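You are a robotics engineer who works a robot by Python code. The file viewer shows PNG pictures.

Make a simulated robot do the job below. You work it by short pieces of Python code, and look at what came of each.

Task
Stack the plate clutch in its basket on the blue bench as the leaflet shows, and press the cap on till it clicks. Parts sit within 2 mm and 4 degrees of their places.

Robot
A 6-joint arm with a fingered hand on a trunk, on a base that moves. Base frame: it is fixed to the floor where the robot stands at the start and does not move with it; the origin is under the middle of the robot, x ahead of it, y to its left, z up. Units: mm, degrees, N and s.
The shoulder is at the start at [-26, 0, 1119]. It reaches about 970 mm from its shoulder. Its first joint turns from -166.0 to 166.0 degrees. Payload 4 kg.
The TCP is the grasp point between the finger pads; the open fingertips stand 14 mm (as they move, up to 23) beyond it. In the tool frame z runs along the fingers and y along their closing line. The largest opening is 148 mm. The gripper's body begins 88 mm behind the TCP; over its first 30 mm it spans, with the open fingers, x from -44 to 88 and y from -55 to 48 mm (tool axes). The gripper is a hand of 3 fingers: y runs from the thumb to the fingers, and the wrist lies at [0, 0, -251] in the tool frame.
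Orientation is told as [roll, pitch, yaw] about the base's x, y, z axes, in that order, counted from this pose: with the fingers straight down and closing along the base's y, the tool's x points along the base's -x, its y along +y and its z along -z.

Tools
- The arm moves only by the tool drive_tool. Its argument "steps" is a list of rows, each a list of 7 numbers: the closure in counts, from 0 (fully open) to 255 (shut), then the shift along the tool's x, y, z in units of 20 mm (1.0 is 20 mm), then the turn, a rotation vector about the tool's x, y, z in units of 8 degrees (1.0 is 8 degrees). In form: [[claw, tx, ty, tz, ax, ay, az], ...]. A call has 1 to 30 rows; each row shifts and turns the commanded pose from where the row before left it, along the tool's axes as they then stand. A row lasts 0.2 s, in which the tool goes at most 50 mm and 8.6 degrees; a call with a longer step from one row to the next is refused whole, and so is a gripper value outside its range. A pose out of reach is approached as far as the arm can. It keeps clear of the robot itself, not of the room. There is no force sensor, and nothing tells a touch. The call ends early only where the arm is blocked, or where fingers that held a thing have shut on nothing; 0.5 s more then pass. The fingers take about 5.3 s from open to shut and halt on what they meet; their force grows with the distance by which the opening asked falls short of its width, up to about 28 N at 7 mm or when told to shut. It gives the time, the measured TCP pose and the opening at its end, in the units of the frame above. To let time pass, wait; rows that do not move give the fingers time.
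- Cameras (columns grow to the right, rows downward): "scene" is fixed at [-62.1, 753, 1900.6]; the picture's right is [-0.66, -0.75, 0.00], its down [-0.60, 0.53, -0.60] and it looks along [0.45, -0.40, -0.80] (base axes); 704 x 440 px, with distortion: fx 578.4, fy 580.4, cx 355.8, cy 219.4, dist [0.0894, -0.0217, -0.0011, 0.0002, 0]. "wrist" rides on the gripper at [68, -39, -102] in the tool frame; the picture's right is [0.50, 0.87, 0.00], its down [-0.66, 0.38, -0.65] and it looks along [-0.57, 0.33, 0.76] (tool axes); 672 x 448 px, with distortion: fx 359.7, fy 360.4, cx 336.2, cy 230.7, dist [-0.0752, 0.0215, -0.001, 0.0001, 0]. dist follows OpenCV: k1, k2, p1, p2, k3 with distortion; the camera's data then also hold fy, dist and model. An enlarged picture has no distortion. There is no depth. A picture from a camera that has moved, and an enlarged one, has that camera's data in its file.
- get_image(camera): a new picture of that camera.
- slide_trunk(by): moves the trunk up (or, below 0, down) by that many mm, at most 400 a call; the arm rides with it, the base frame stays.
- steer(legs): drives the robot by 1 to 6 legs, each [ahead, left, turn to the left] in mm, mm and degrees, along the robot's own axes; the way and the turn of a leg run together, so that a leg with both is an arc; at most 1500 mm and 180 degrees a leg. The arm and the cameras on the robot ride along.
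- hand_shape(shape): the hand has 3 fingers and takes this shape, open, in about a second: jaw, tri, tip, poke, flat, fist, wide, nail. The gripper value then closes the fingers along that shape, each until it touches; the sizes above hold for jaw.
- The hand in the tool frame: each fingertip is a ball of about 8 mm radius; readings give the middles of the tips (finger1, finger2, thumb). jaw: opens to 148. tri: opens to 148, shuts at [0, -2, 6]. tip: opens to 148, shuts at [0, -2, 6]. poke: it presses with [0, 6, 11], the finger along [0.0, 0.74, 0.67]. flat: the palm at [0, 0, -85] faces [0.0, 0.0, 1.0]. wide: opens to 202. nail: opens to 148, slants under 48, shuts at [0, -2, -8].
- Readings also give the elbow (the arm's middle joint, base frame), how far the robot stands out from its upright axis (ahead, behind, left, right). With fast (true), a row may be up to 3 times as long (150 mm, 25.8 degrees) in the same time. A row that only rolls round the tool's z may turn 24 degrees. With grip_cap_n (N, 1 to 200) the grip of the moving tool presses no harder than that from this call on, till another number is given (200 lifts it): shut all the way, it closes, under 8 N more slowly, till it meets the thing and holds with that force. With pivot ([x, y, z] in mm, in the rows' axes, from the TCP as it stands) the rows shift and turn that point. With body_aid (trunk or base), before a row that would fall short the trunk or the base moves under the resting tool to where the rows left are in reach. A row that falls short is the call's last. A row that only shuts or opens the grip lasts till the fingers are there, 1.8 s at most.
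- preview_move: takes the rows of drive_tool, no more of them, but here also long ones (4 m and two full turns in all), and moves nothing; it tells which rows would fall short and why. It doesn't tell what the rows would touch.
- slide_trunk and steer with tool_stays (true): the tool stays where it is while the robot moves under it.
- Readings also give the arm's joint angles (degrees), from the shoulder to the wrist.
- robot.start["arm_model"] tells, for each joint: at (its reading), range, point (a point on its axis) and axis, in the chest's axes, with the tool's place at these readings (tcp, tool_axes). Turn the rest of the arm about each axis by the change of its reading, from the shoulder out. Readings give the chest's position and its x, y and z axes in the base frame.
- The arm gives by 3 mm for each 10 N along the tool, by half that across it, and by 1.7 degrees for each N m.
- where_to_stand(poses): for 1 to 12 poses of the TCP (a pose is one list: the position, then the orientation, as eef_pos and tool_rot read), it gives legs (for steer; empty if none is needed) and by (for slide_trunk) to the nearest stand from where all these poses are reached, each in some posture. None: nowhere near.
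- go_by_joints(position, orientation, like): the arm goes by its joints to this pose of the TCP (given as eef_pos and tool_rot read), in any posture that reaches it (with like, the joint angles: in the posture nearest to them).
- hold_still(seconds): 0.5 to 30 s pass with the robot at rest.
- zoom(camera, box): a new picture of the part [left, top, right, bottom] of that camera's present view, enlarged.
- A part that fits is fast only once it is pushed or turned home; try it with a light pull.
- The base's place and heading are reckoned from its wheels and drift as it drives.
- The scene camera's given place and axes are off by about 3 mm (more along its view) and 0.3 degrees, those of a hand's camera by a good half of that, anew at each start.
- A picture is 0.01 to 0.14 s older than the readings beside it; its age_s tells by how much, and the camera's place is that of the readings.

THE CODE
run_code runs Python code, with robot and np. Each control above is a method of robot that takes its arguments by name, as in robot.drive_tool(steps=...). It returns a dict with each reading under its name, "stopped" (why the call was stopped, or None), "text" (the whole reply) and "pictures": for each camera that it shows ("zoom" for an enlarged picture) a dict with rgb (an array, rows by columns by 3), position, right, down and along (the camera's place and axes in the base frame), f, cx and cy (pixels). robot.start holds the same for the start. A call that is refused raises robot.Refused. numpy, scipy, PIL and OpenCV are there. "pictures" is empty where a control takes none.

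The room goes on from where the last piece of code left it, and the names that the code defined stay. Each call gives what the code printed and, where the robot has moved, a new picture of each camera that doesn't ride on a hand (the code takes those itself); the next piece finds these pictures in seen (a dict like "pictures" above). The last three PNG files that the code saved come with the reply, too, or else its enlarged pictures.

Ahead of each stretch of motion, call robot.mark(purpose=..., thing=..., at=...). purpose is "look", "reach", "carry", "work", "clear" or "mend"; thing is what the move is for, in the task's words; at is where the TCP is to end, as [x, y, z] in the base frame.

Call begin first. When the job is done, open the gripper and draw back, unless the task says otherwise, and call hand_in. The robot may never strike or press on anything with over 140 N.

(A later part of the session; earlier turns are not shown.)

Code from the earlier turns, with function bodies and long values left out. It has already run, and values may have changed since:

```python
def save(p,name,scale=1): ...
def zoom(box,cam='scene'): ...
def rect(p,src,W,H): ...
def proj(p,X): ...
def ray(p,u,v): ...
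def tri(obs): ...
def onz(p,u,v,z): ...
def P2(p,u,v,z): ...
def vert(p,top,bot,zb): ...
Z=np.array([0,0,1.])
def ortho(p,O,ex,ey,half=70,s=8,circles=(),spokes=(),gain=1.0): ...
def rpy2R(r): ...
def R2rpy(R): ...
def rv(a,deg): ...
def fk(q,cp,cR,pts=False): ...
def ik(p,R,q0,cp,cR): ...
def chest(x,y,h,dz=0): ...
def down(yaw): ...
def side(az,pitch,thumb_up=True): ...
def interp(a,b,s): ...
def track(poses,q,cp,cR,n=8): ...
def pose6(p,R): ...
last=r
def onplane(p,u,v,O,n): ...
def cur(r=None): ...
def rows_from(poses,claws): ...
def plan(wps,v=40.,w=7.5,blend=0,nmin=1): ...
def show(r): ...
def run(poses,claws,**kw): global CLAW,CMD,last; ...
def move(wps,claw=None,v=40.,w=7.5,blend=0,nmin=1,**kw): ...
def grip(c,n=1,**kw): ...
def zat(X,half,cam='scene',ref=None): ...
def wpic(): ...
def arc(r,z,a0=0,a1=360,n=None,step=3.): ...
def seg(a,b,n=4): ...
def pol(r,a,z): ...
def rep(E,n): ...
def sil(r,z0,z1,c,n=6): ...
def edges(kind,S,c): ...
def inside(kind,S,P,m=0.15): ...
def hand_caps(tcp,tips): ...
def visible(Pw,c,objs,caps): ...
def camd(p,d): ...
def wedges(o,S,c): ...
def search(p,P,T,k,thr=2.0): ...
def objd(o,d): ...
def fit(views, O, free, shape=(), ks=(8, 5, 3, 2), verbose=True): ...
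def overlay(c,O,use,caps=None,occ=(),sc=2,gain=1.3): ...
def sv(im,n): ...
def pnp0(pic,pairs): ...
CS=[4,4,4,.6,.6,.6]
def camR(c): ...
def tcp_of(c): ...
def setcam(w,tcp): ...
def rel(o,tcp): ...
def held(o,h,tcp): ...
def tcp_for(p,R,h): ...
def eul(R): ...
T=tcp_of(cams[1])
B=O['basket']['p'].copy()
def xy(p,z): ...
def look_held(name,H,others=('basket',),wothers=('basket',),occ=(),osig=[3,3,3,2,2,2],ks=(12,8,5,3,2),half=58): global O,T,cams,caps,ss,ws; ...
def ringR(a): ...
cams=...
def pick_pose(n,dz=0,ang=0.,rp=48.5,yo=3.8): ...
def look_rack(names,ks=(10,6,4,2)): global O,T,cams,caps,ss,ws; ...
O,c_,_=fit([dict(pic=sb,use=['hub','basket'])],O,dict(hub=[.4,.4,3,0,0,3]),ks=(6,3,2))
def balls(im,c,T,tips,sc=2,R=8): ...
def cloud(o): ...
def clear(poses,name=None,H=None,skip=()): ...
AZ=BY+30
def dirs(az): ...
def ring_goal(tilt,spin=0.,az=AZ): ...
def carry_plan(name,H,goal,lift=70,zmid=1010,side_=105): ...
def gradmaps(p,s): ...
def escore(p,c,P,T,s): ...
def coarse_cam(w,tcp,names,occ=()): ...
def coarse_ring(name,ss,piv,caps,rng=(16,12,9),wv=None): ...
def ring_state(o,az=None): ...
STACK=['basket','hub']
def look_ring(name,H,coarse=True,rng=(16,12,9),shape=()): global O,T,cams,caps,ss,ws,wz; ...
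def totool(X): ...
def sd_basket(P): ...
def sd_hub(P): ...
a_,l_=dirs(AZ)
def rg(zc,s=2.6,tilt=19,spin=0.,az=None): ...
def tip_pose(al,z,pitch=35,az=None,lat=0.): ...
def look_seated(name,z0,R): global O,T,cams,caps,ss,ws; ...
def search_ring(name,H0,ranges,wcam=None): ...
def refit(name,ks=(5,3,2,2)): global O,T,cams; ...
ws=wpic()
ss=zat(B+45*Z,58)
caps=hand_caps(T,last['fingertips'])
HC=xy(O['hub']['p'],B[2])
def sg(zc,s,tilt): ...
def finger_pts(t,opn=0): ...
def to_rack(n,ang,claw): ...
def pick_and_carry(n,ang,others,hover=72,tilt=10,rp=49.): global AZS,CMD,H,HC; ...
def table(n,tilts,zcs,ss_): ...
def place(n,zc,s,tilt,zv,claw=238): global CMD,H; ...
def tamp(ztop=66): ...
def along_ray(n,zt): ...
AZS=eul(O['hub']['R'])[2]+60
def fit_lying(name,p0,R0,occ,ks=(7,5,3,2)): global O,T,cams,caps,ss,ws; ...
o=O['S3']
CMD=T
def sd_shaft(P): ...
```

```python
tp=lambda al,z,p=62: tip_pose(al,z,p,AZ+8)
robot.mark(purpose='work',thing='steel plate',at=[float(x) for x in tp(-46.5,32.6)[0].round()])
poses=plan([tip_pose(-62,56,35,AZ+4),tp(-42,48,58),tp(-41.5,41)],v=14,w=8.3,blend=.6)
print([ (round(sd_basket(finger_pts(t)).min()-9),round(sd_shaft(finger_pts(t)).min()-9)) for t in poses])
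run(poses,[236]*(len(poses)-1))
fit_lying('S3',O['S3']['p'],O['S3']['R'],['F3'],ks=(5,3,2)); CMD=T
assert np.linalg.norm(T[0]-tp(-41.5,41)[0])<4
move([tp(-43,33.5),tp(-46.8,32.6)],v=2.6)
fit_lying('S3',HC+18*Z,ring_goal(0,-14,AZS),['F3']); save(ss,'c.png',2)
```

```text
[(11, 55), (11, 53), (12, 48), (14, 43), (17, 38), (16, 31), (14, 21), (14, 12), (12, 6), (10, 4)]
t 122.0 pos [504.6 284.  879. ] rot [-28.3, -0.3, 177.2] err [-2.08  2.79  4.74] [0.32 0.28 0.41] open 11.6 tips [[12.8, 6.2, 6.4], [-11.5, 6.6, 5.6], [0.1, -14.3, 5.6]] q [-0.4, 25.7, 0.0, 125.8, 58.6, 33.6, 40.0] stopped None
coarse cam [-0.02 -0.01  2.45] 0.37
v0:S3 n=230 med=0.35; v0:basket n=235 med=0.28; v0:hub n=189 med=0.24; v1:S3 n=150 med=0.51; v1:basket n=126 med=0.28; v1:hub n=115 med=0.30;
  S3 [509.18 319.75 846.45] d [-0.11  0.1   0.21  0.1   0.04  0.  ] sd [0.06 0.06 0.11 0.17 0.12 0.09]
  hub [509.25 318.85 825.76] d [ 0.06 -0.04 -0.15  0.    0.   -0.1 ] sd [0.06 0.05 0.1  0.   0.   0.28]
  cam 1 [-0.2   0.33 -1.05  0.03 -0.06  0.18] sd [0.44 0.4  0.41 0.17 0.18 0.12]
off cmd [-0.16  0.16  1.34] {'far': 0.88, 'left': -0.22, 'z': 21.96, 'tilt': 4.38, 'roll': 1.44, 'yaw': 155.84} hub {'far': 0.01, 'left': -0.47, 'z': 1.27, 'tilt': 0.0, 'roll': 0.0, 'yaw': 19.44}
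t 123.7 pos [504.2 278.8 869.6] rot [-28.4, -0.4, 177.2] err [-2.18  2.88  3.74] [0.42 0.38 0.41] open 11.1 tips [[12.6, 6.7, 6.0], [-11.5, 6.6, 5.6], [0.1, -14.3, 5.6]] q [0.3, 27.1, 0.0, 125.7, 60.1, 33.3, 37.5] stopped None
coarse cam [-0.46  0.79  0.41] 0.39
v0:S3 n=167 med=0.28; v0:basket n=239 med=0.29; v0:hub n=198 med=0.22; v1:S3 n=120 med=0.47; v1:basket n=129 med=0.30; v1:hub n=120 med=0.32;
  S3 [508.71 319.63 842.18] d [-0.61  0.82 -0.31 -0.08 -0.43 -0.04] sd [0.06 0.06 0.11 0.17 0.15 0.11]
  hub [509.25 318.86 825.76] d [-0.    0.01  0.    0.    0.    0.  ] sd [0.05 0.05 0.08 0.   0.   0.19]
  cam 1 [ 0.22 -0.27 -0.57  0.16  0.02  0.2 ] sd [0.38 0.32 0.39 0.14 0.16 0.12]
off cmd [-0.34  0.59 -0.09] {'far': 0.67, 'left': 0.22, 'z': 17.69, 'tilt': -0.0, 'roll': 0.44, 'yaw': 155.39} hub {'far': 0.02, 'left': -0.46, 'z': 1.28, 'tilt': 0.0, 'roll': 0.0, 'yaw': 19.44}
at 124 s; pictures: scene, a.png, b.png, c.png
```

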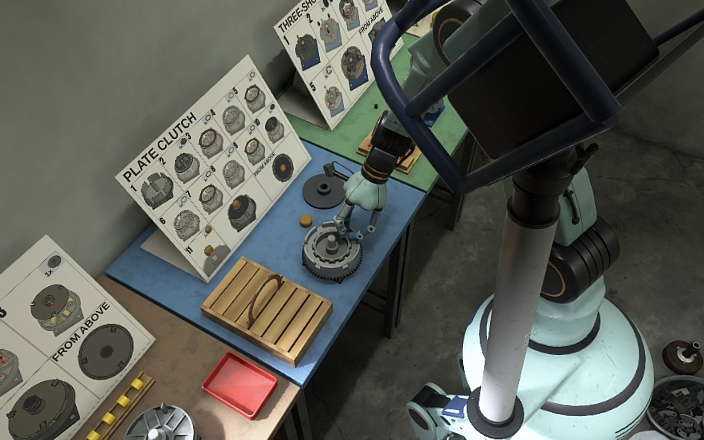

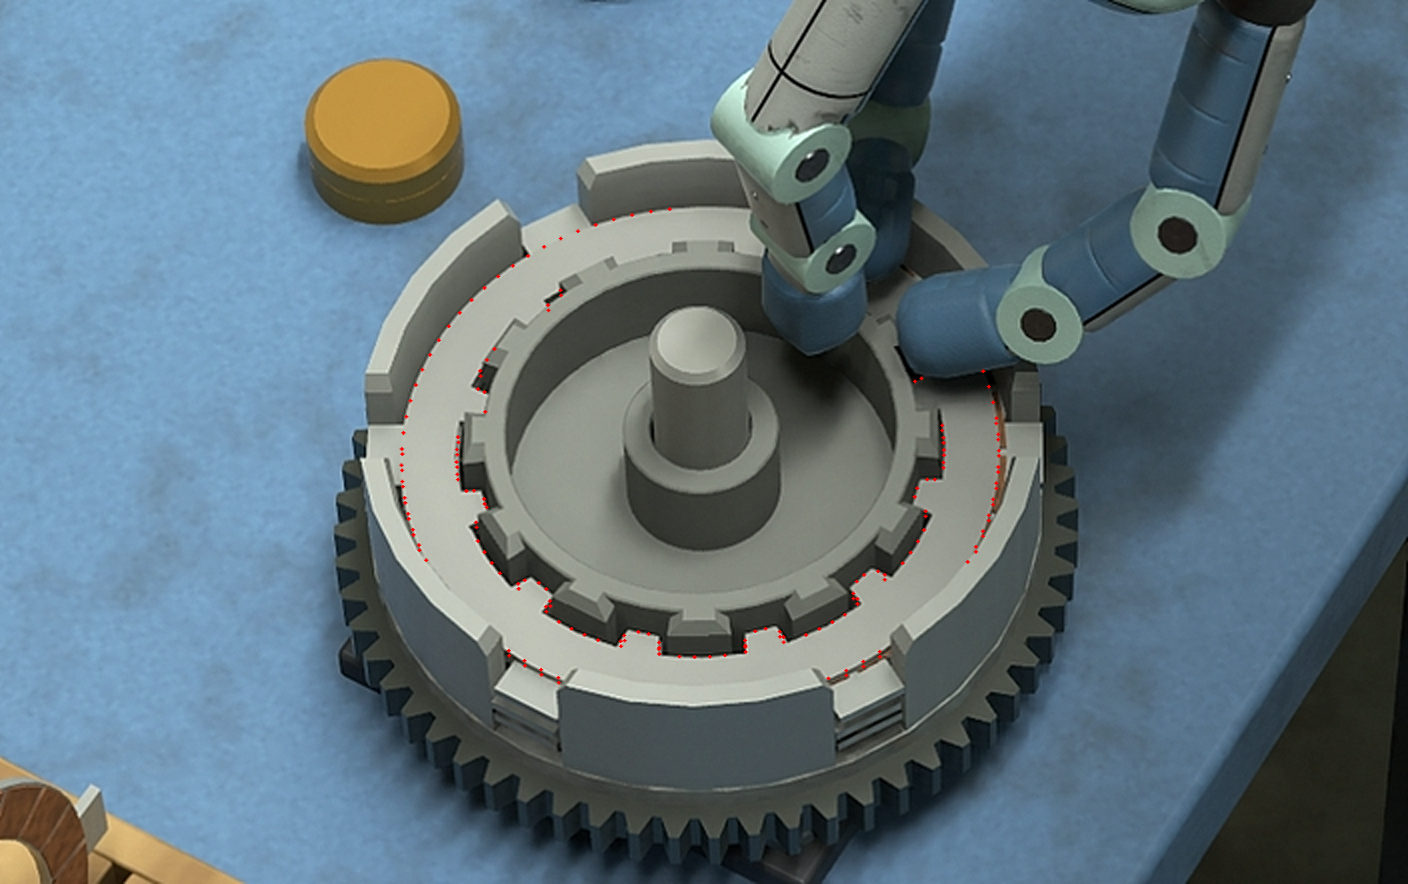

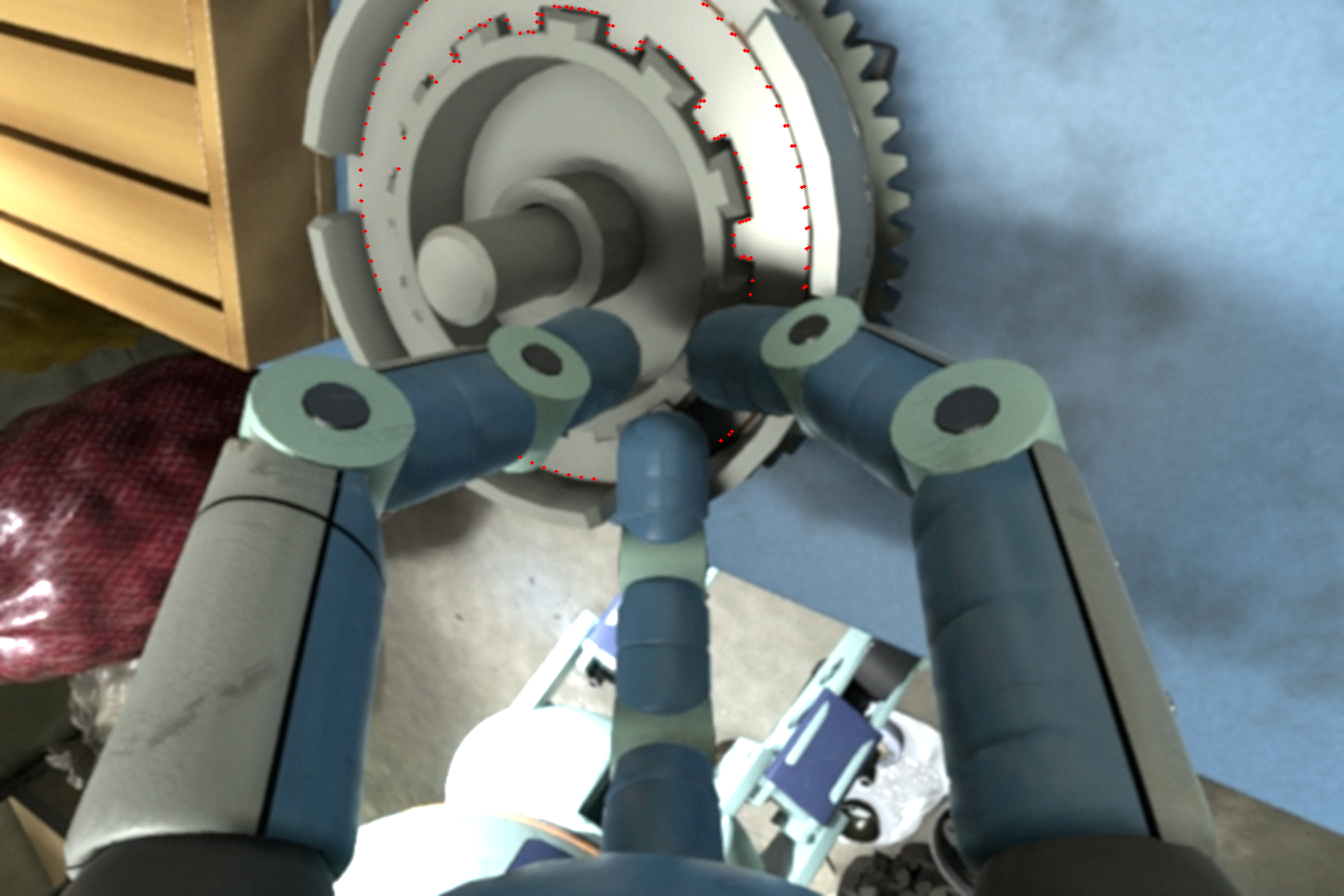

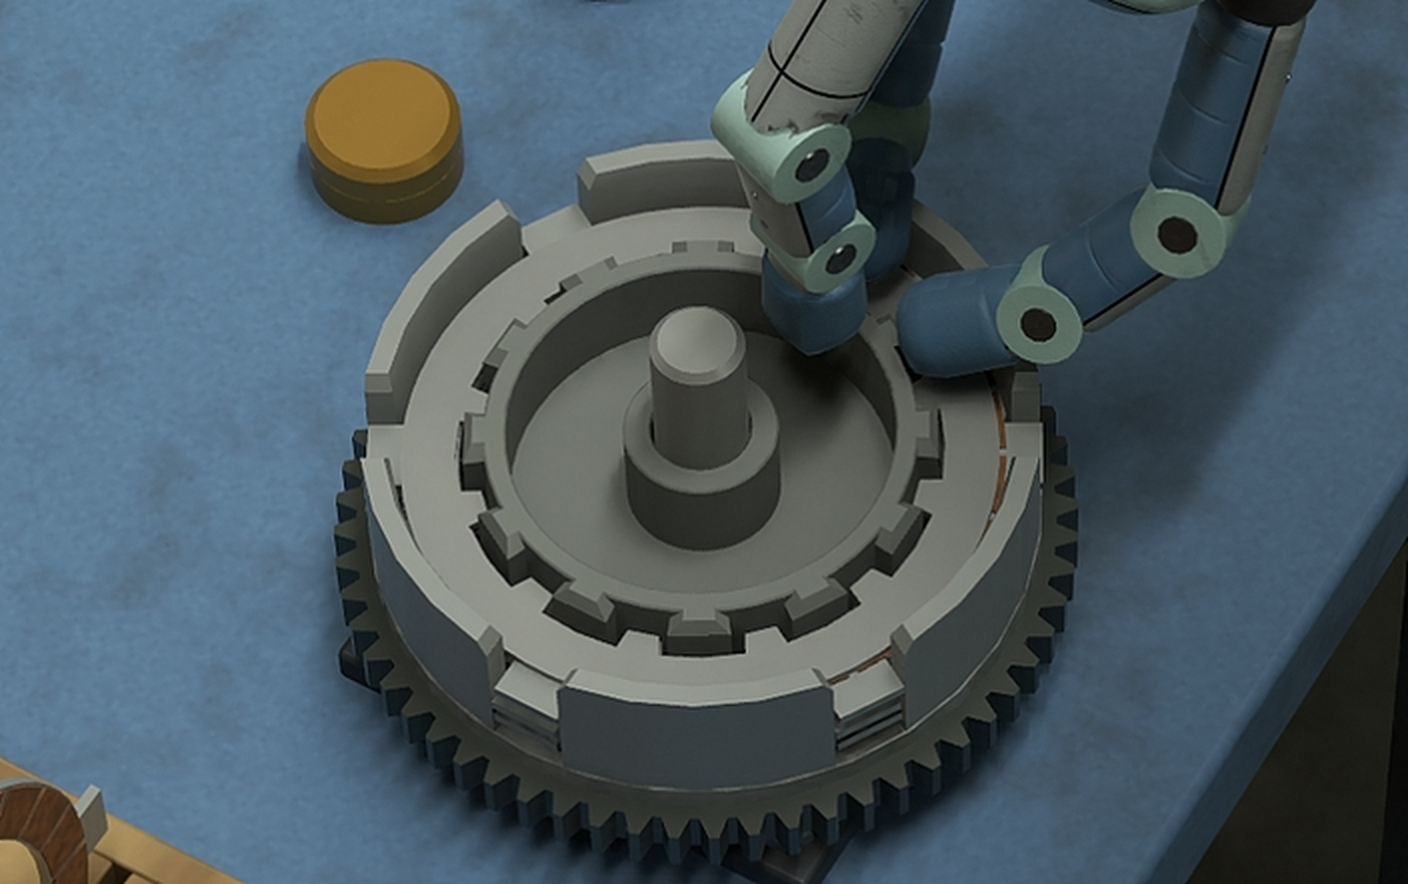

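```python
STACK.append('S3'); CMD=T; along_ray('F4',859.5)
CMD=(CMD[0]+np.array([0,1.5,.5]),CMD[1])
pp_=pick_pose('F4',0,0,rp=78.5); robot.mark(purpose='reach',thing='friction plate',at=[float(x) for x in pick_pose('F4')[0].round()])
m1=interp(CMD,pp_,.05); m2=interp(CMD,pp_,.5); m3=interp(CMD,pp_,.93)
poses=plan([(xy(CMD[0],920),m1[1]),(xy(m2[0],965),m2[1]),(xy(pp_[0],962),m3[1]),pp_],w=8.4,blend=1.); clear(poses)
run(poses,[236]*3+[220]*(len(poses)-4))
look_rack(['F4'])
assert np.linalg.norm(T[0]-CMD[0])<6
pick_and_carry('F4',0,[],hover=68,tilt=12,rp=50.3)
table('F4',(15,16,17,18),(35,36.5,38),(1,2,3))
```

```text
17 999/3basket 999/11basket 999/27basket 999/34basket 999/39basket 999/45basket 999/54basket 999/66basket 999/73F4 999/58F4 999/45F4 999/35F4 999/31F4 999/29F4 999/26F4 999/20F4 999/14F4
t 127.5 pos [492.8 512.3 947.3] rot [-0.4, -0.1, -71.3] err [-2.66  1.54  3.3 ] [-0.22  0.35 -0.05] open 20.0 tips [[15.3, 8.6, 5.6], [-16.7, 8.4, 6.5], [0.1, -18.8, 5.8]] q [-42.9, 29.3, 0.0, 97.7, -7.2, 47.8, 28.9] stopped None
v0:F4 n=118 med=0.26; v0:rack n=64 med=0.22; v1:F4 n=107 med=0.18; v1:rack n=83 med=0.27;
  F4 [491.24 510.05 860.67] d [-0.62  0.51  1.17  0.28  0.31  0.18] sd [0.42 0.18 0.89 0.16 0.15 0.11]
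  rack [490.88 510.34 837.67] d [ 0.07 -0.05 -0.03  0.    0.    0.  ] sd [0.31 0.13 0.49 0.   0.   0.  ]
  cam 1 [ 1.32  0.31  0.78  0.2   0.22 -0.12] sd [0.52 0.54 0.6  0.15 0.12 0.08]
tcp [496.29 511.31 944.38] [ -0.14   0.26 -71.37] ring in tool [ 0.03 -4.98 83.72]
t 128.6 pos [490.8 511.  919.4] rot [-0.4, -0.1, -71.4] err [-3.47 -0.07  2.43] [-0.22  0.35 -0.15] open 20.0 tips [[15.3, 8.6, 5.6], [-16.7, 8.4, 6.5], [0.1, -18.8, 5.8]] q [-42.7, 31.6, 0.0, 98.9, -7.6, 44.3, 29.4] stopped None
t 130.1 pos [490.8 511.  919.5] rot [-0.4, 0.0, -71.4] err [-3.47 -0.07  2.53] [-0.13  0.38 -0.15] open 1.7 tips [[5.3, 3.3, 4.6], [-5.6, 4.4, 5.6], [0.2, -8.9, 5.7]] q [-42.7, 31.6, 0.0, 98.9, -7.6, 44.2, 29.4] stopped None
v0:F4 n=76 med=0.28; v0:rack n=70 med=0.21; v1:F4 n=126 med=0.20; v1:rack n=73 med=0.26;
  F4 [491.23 509.57 861.4 ] d [-0.01 -0.47  0.73 -0.78 -0.35 -0.41] sd [0.31 0.16 0.61 0.22 0.19 0.1 ]
  rack [490.8  510.41 837.71] d [-0.09  0.08  0.05  0.    0.    0.  ] sd [0.3  0.12 0.48 0.   0.   0.  ]
  cam 1 [-0.41  0.5   0.55  0.09  0.13 -0.23] sd [0.42 0.5  0.58 0.15 0.12 0.07]
tcp [493.4  511.51 917.3 ] [ -0.1    0.13 -71.48] ring in tool [-1.27 -2.58 55.9 ]
21 1rack/67rack 1rack/84rack 16rack/110rack 36rack/131rack 45rack/140rack 51rack/141basket 52basket/134basket 50basket/120basket 49basket/107basket 47basket/95basket 47basket/85basket 47basket/77basket 47basket/70basket 48basket/66basket 49basket/64basket 49basket/62basket 50basket/61basket 46basket/53basket 37basket/36basket 30basket/25basket 26basket/20basket
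t 134.7 pos [499.8 270.9 905. ] rot [-77.6, 0.5, 168.4] err [-0.22 -0.57  3.6 ] [-0.66 -0.24  0.26] open 1.8 tips [[5.3, 3.3, 4.6], [-5.6, 4.4, 5.6], [0.2, -8.9, 5.7]] q [19.7, 47.3, 0.0, 124.5, 82.2, 80.3, 0.0] stopped None
coarse cam [ 2.19 -2.38 -1.59] 0.35
coarse ring [ 5.    0.26  1.17  1.34 -2.31] -0.71
v0:F4 n=316 med=0.31; v0:basket n=268 med=0.35; v0:hub n=202 med=0.38; v1:F4 n=203 med=0.35; v1:basket n=124 med=0.27; v1:hub n=80 med=0.22; v1:cap n=28 med=0.11;
  F4 [510.96 320.65 889.04] d [-0.65  0.4   1.06  0.04  0.42 -0.11] sd [0.07 0.05 0.1  0.1  0.07 0.05]
  hub [509.26 318.84 825.78] d [ 0.01 -0.02  0.02  0.    0.    0.06] sd [0.06 0.06 0.08 0.   0.   0.18]
  cam 1 [-0.66 -0.29  3.46 -0.82 -0.15 -0.18] sd [0.33 0.21 0.31 0.09 0.07 0.1 ]
tcp [502.04 268.11 901.65] off cmd [ 2.02 -3.36  0.25] in hand [-2.33  0.69 54.71] [-4.47 -2.06  0.62] {'far': 2.11, 'left': -1.79, 'z': 64.56, 'tilt': 17.03, 'roll': -0.12, 'yaw': 169.95} hub yaw 19.5
tips in ring [[-5.83 50.   -6.45]
 [ 5.02 48.52 -7.53]
 [-0.67 49.66  5.77]]
15 35 ['s1: 0.2/0.7', 's2: 0.4/1.4', 's3: -0.1/2.4'] low 19.4 tcp z 45.7 fing -2.1 -3.3
15 36.5 ['s1: 0.2/1.7', 's2: 0.4/2.3', 's3: -0.1/3.1'] low 20.9 tcp z 47.2 fing -0.6 -1.8
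15 38 ['s1: 0.2/2.7', 's2: 0.4/3.2', 's3: -0.1/4.0'] low 22.4 tcp z 48.7 fing 0.8 -0.3
16 35 ['s1: 0.0/0.5', 's2: 0.5/1.2', 's3: 0.0/2.2'] low 18.5 tcp z 46.6 fing -1.0 -2.2
16 36.5 ['s1: 0.0/1.1', 's2: 0.5/1.6', 's3: 0.0/2.4'] low 20.0 tcp z 48.1 fing 0.4 -0.7
16 38 ['s1: 0.0/2.0', 's2: 0.5/2.6', 's3: 0.0/3.4'] low 21.5 tcp z 49.6 fing 1.8 0.7
17 35 ['s1: -0.1/0.3', 's2: 0.4/0.9', 's3: 0.1/1.9'] low 17.6 tcp z 47.6 fing 0.0 -1.2
17 36.5 ['s1: -0.1/0.4', 's2: 0.4/1.0', 's3: 0.1/1.9'] low 19.1 tcp z 49.1 fing 1.5 0.3
17 38 ['s1: -0.1/1.4', 's2: 0.4/1.9', 's3: 0.1/2.7'] low 20.6 tcp z 50.6 fing 2.9 1.8
18 35 ['s1: -0.2/0.0', 's2: 0.3/0.7', 's3: 0.3/1.7'] low 16.7 tcp z 48.5 fing 1.1 -0.1
18 36.5 ['s1: -0.2/0.0', 's2: 0.3/0.7', 's3: 0.3/1.7'] low 18.2 tcp z 50.0 fing 2.5 1.4
18 38 ['s1: -0.2/0.7', 's2: 0.3/1.4', 's3: 0.3/2.1'] low 19.7 tcp z 51.5 fing 4.0 2.9
at 135 s; pictures: scene, a.png, b.png
```

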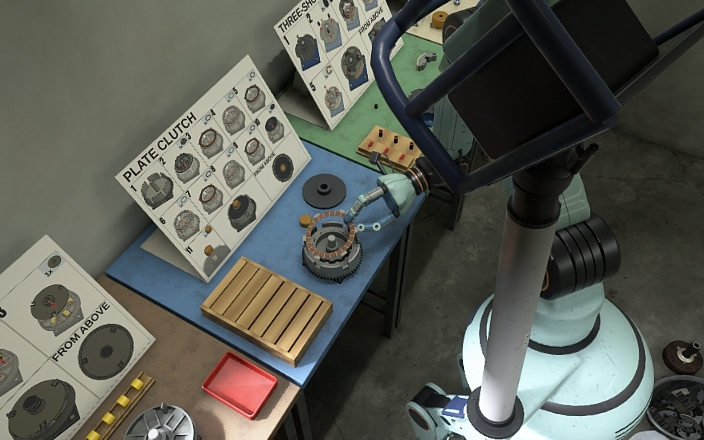

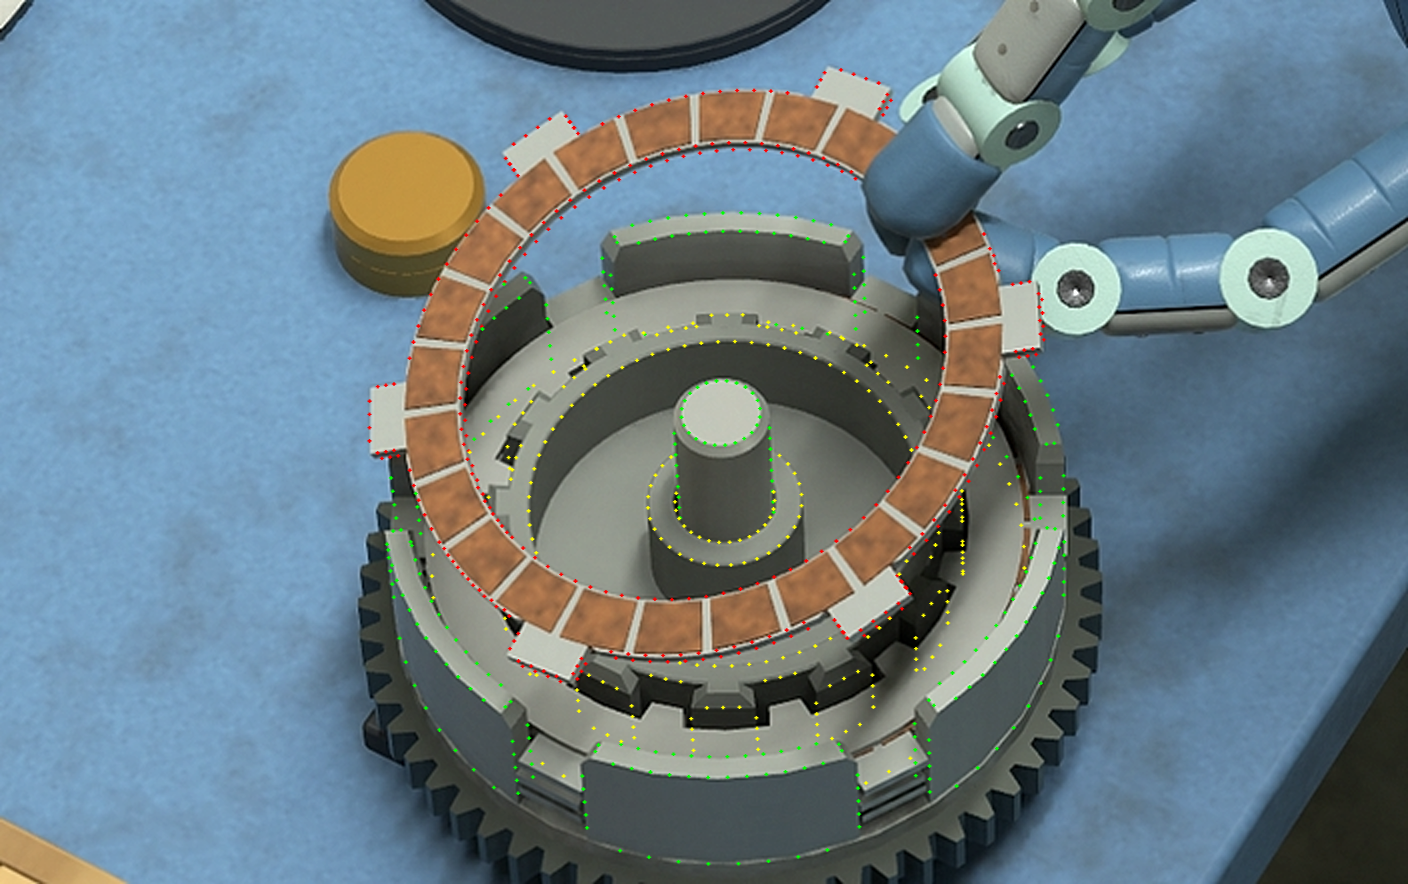

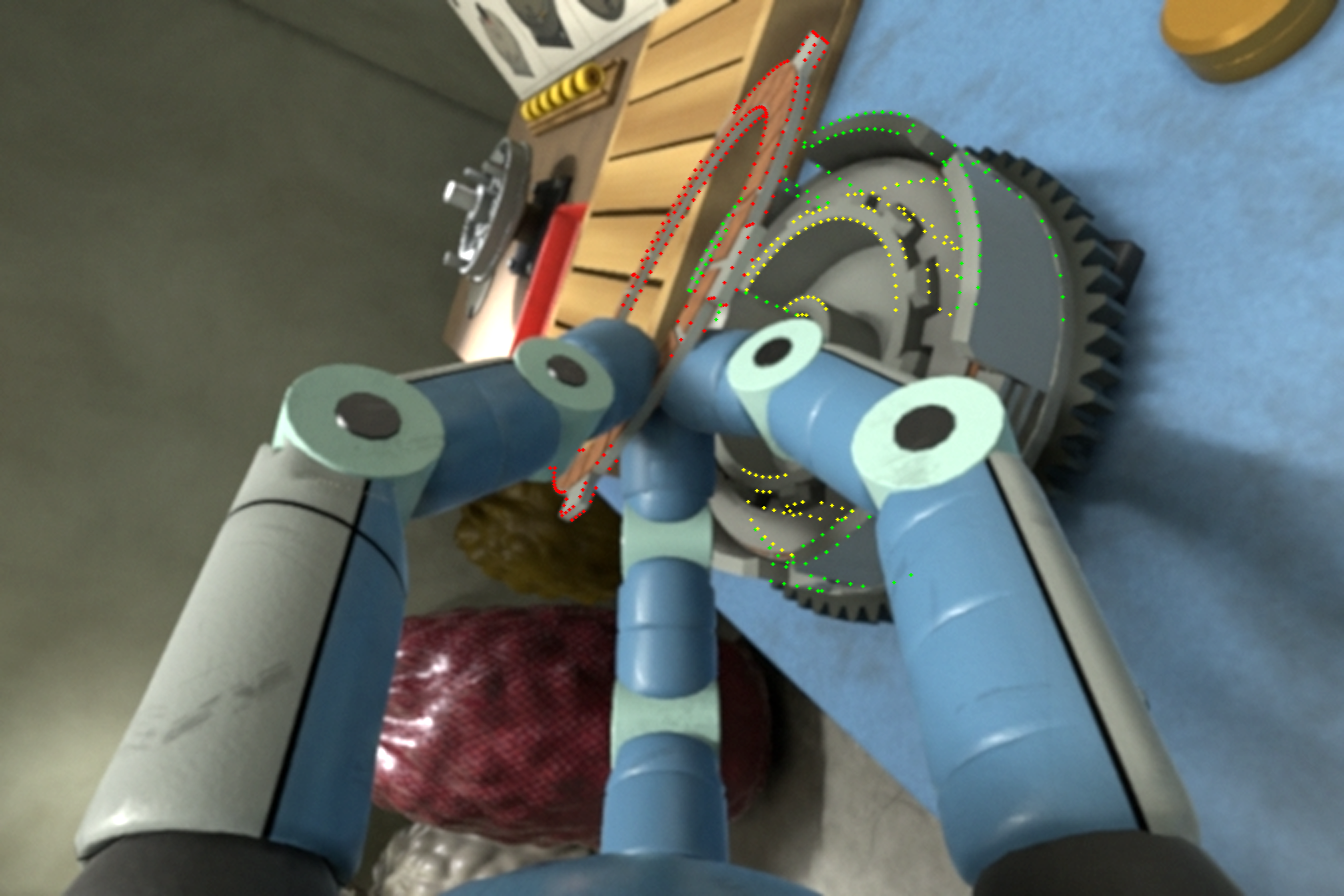

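```python
import inspect
robot.mark(purpose='carry',thing='friction plate',at=[float(x) for x in rg(36.5,1.8,17)[0].round()])
place('F4',36.5,1.8,17,49,claw=238)
```

```text
t 135.9 pos [496.8 270.2 877.3] rot [-77.9, 0.5, 167.7] err [-2.32  1.85  3.73] [0.51 0.31 0.84] open 1.9 tips [[5.3, 3.3, 4.6], [-5.6, 4.4, 5.6], [0.2, -8.9, 5.7]] q [19.7, 52.1, 0.0, 123.1, 83.6, 80.2, -3.6] stopped None
coarse cam [-0.33  1.25 -1.82] 0.33
coarse ring [-2.89 -0.15 -0.04  1.01 -1.33] -0.67
v0:F4 n=299 med=0.31; v0:basket n=226 med=0.32; v0:hub n=197 med=0.29; v1:F4 n=191 med=0.39; v1:basket n=141 med=0.31; v1:hub n=53 med=0.32;
  F4 [508.99 321.19 862.45] d [-0.12  0.05  0.07  0.1   0.45 -0.12] sd [0.06 0.05 0.08 0.11 0.09 0.06]
  hub [509.29 318.76 825.86] d [ 0.03 -0.08  0.07  0.    0.   -1.61] sd [0.06 0.05 0.07 0.   0.   0.41]
  cam 1 [ 1.02 -1.29 -0.32  0.42  0.34  0.3 ] sd [0.42 0.2  0.34 0.1  0.1  0.14]
tcp [498.9  268.51 872.47] off cmd [-0.21  0.16 -1.1 ] in hand [-1.95 -1.56 54.5 ] [-1.91 -1.62  0.9 ] {'far': 2.25, 'left': 0.24, 'z': 37.97, 'tilt': 14.1, 'roll': -0.62, 'yaw': 168.67} hub yaw 17.89
NOT RELEASED
at 136 s; pictures: scene, a.png, b.png
```

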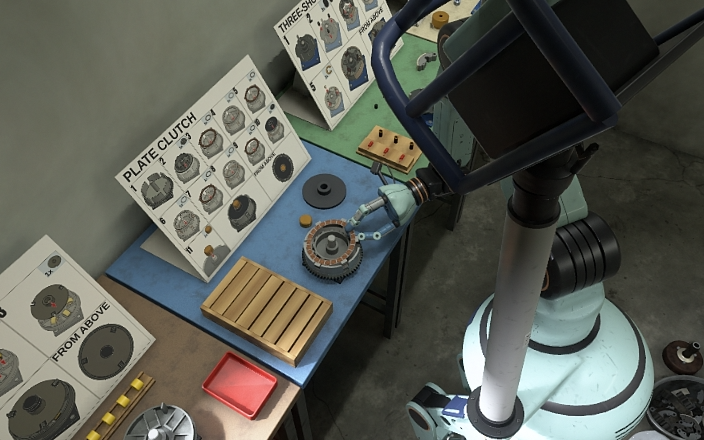

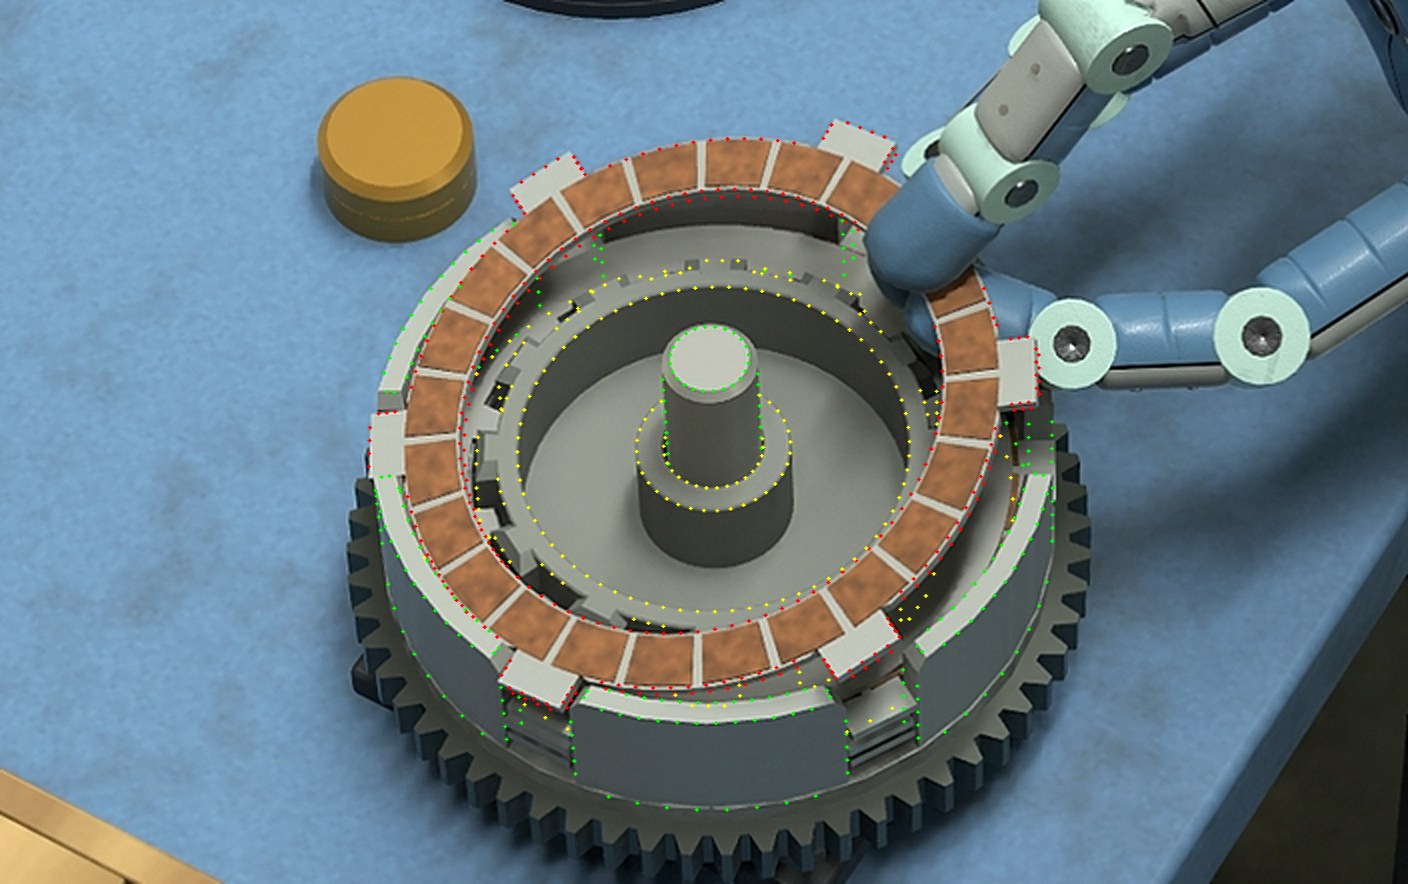

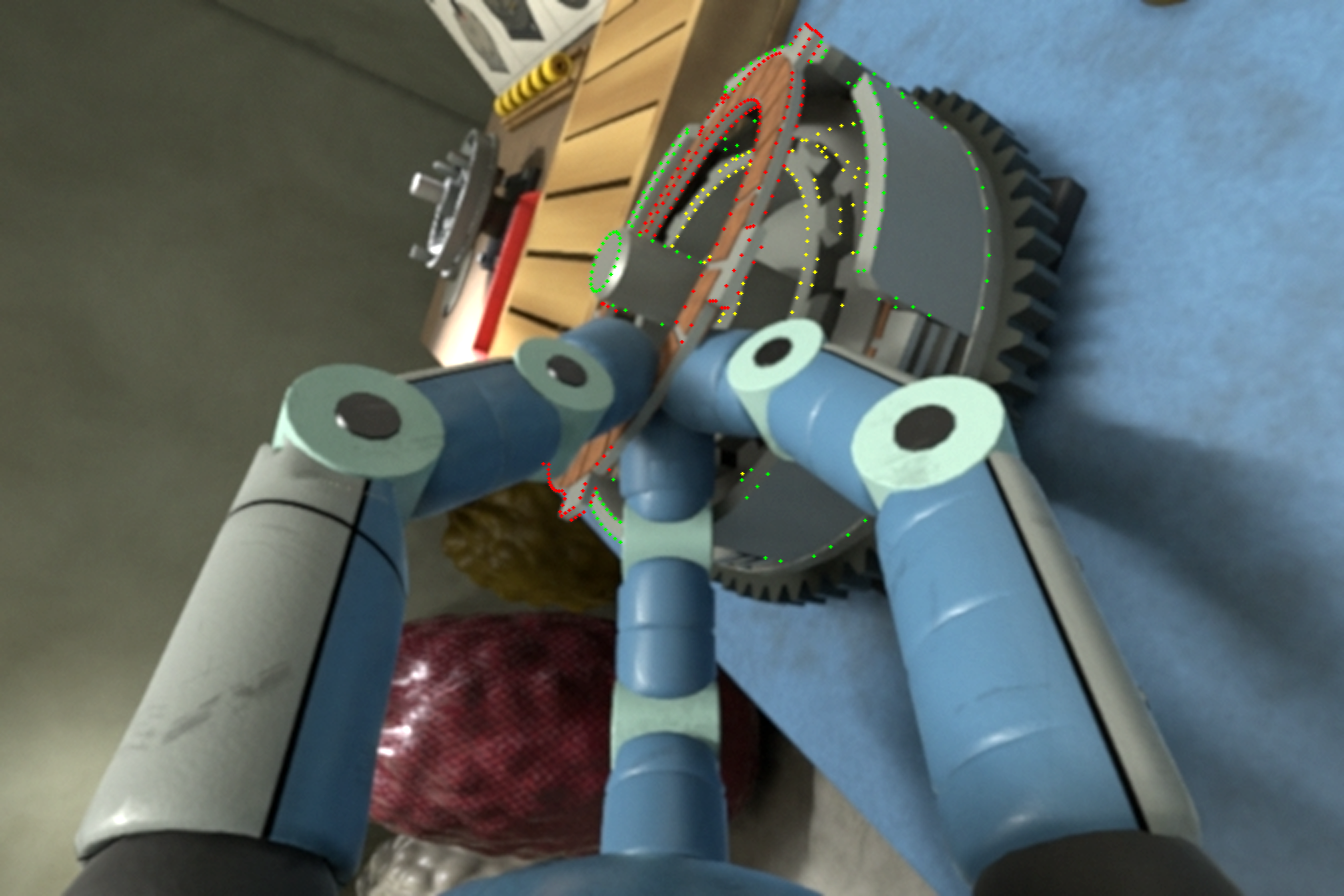

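```python
grip(238)
robot.mark(purpose='clear',thing='friction plate',at=[float(x) for x in (CMD[0]-28*a_).round()])
move([(CMD[0]-28*a_,CMD[1])],v=7)
s_=zat(B+20*Z,58); save(s_,'b.png',2); w_=wpic(); save(w_,'c.png',2)
```

```text
t 137.2 pos [496.4 271.  876.8] rot [-77.8, 0.6, 167.7] err [-2.5   2.49  4.33] [-0.02 -0.11  0.53] open 8.3 tips [[7.7, 5.8, 5.2], [-9.0, 4.8, 5.4], [-0.2, -13.4, 6.2]] q [19.6, 51.9, 0.0, 123.2, 83.6, 80.1, -3.5] stopped None
t 138.8 pos [491.6 244.3 876.7] rot [-77.8, 0.6, 167.7] err [-1.86  3.25  4.23] [-0.02 -0.11  0.53] open 9.3 tips [[9.7, 4.9, 6.0], [-9.9, 7.3, 6.1], [-0.2, -13.4, 6.2]] q [23.7, 52.2, 0.0, 122.2, 79.5, 80.6, -3.0] stopped None
at 139 s; pictures: scene, b.png, c.png
```

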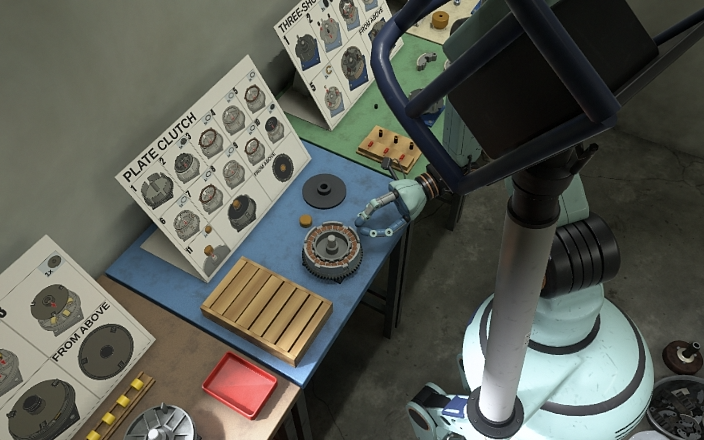

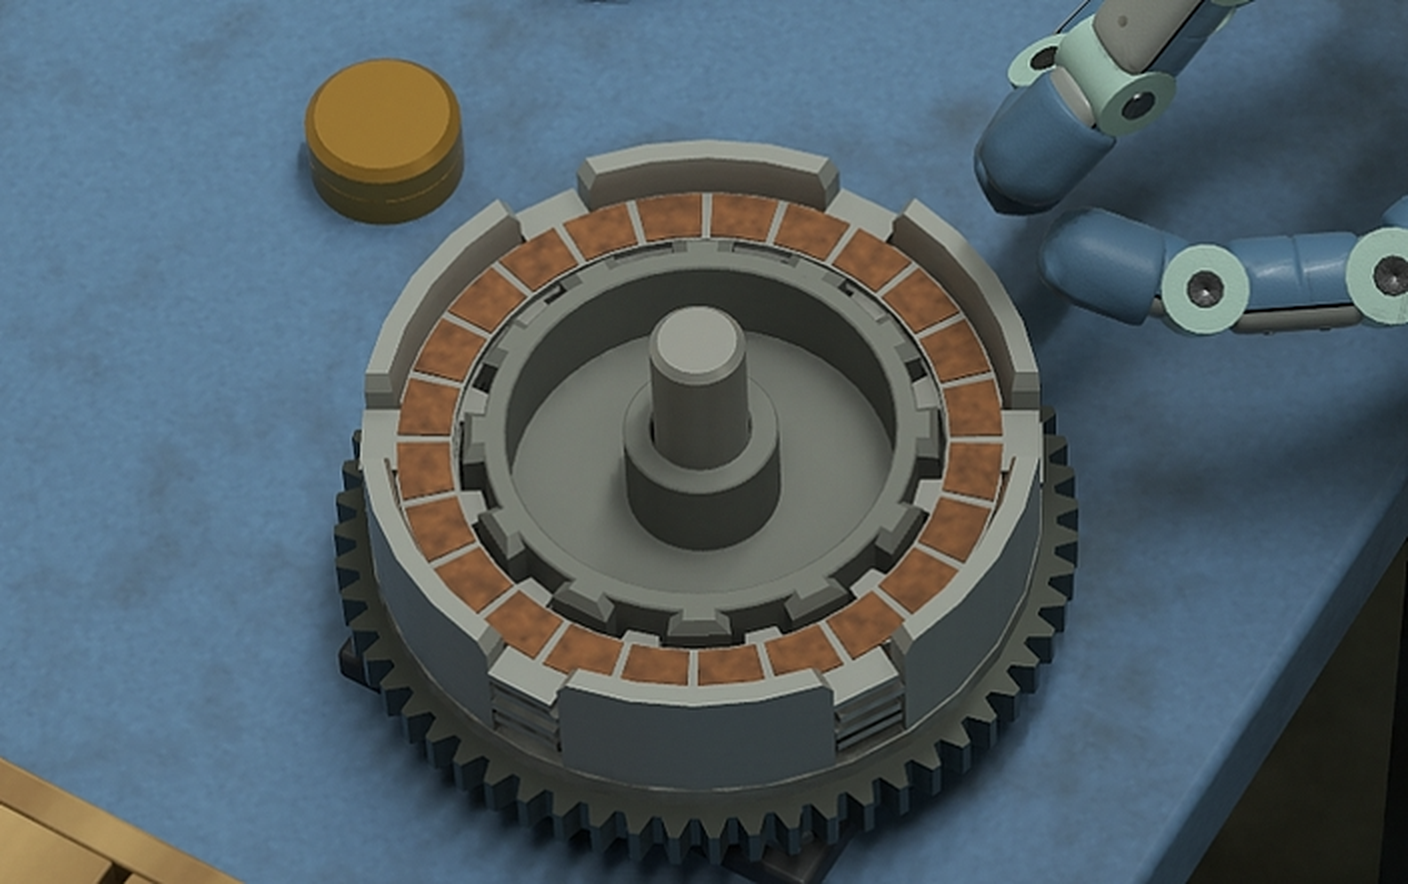

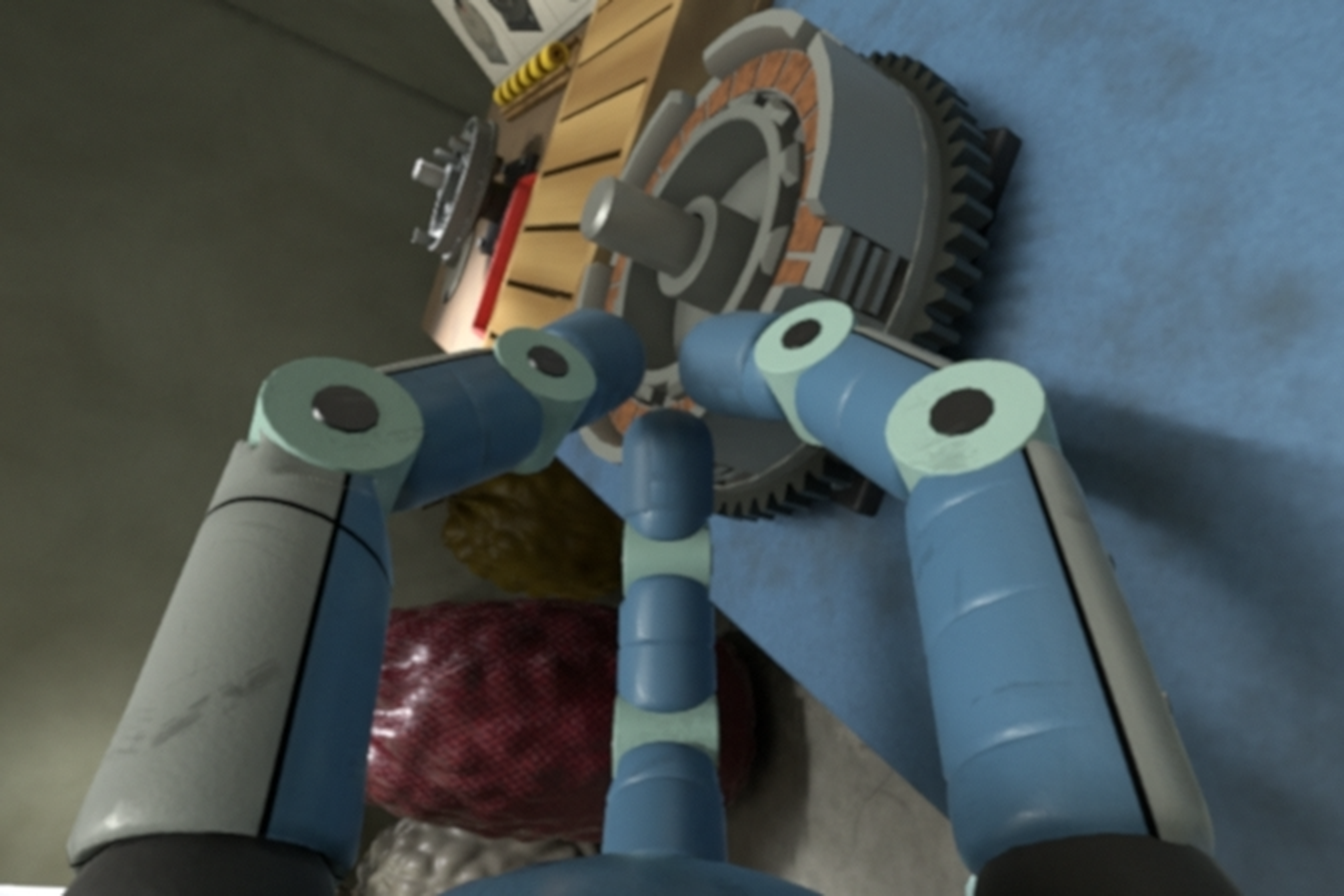

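```python
look_seated('F4',20,ring_goal(0)); STACK.append('F4'); CMD=T
save(zoom([170,95,300,215],'scene'),'a.png',2); save(zoom([165,165,305,285],'scene'),'b.png',2)
save(zat((O['pp']['p']+O['cap']['p'])/2+5*Z,65),'c.png',2)
print(O['pp'],O['cap'],CMD)
```

```text
coarse cam [-0.45 -1.82  1.57] 0.44
v0:F4 n=240 med=0.38; v0:basket n=275 med=0.26; v0:hub n=228 med=0.26; v1:F4 n=101 med=0.28; v1:basket n=158 med=0.27; v1:hub n=128 med=0.40;
  F4 [509.06 319.29 844.32] d [ 0.27  0.36 -0.16  0.04 -0.13 -0.23] sd [0.07 0.06 0.11 0.11 0.12 0.09]
  hub [509.2  318.86 825.88] d [-0.09  0.1   0.03  0.    0.    0.2 ] sd [0.06 0.05 0.08 0.   0.   0.24]
  cam 1 [ 0.09  2.35 -0.91 -0.08 -0.09  0.03] sd [0.45 0.25 0.43 0.11 0.13 0.13]
off cmd [-0.33  0.42  0.44] {'far': 0.4, 'left': -0.19, 'z': 19.84, 'tilt': -0.07, 'roll': 0.12, 'yaw': 168.56} hub yaw 18.09
{'kind': 'pp', 'p': array([670.63, 209.91, 795.24]), 'R': array([[1., 0., 0.],
       [0., 1., 0.],
       [0., 0., 1.]])} {'kind': 'cap', 'p': array([626.56, 302.46, 795.18]), 'R': array([[1., 0., 0.],
       [0., 1., 0.],
       [0., 0., 1.]])} (array([493.13, 241.47, 872.9 ]), array([[ 0.98, -0.04,  0.22],
       [-0.22, -0.21,  0.95],
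       [ 0.01, -0.98, -0.21]]))
at 139 s; pictures: a.png, b.png, c.png
```

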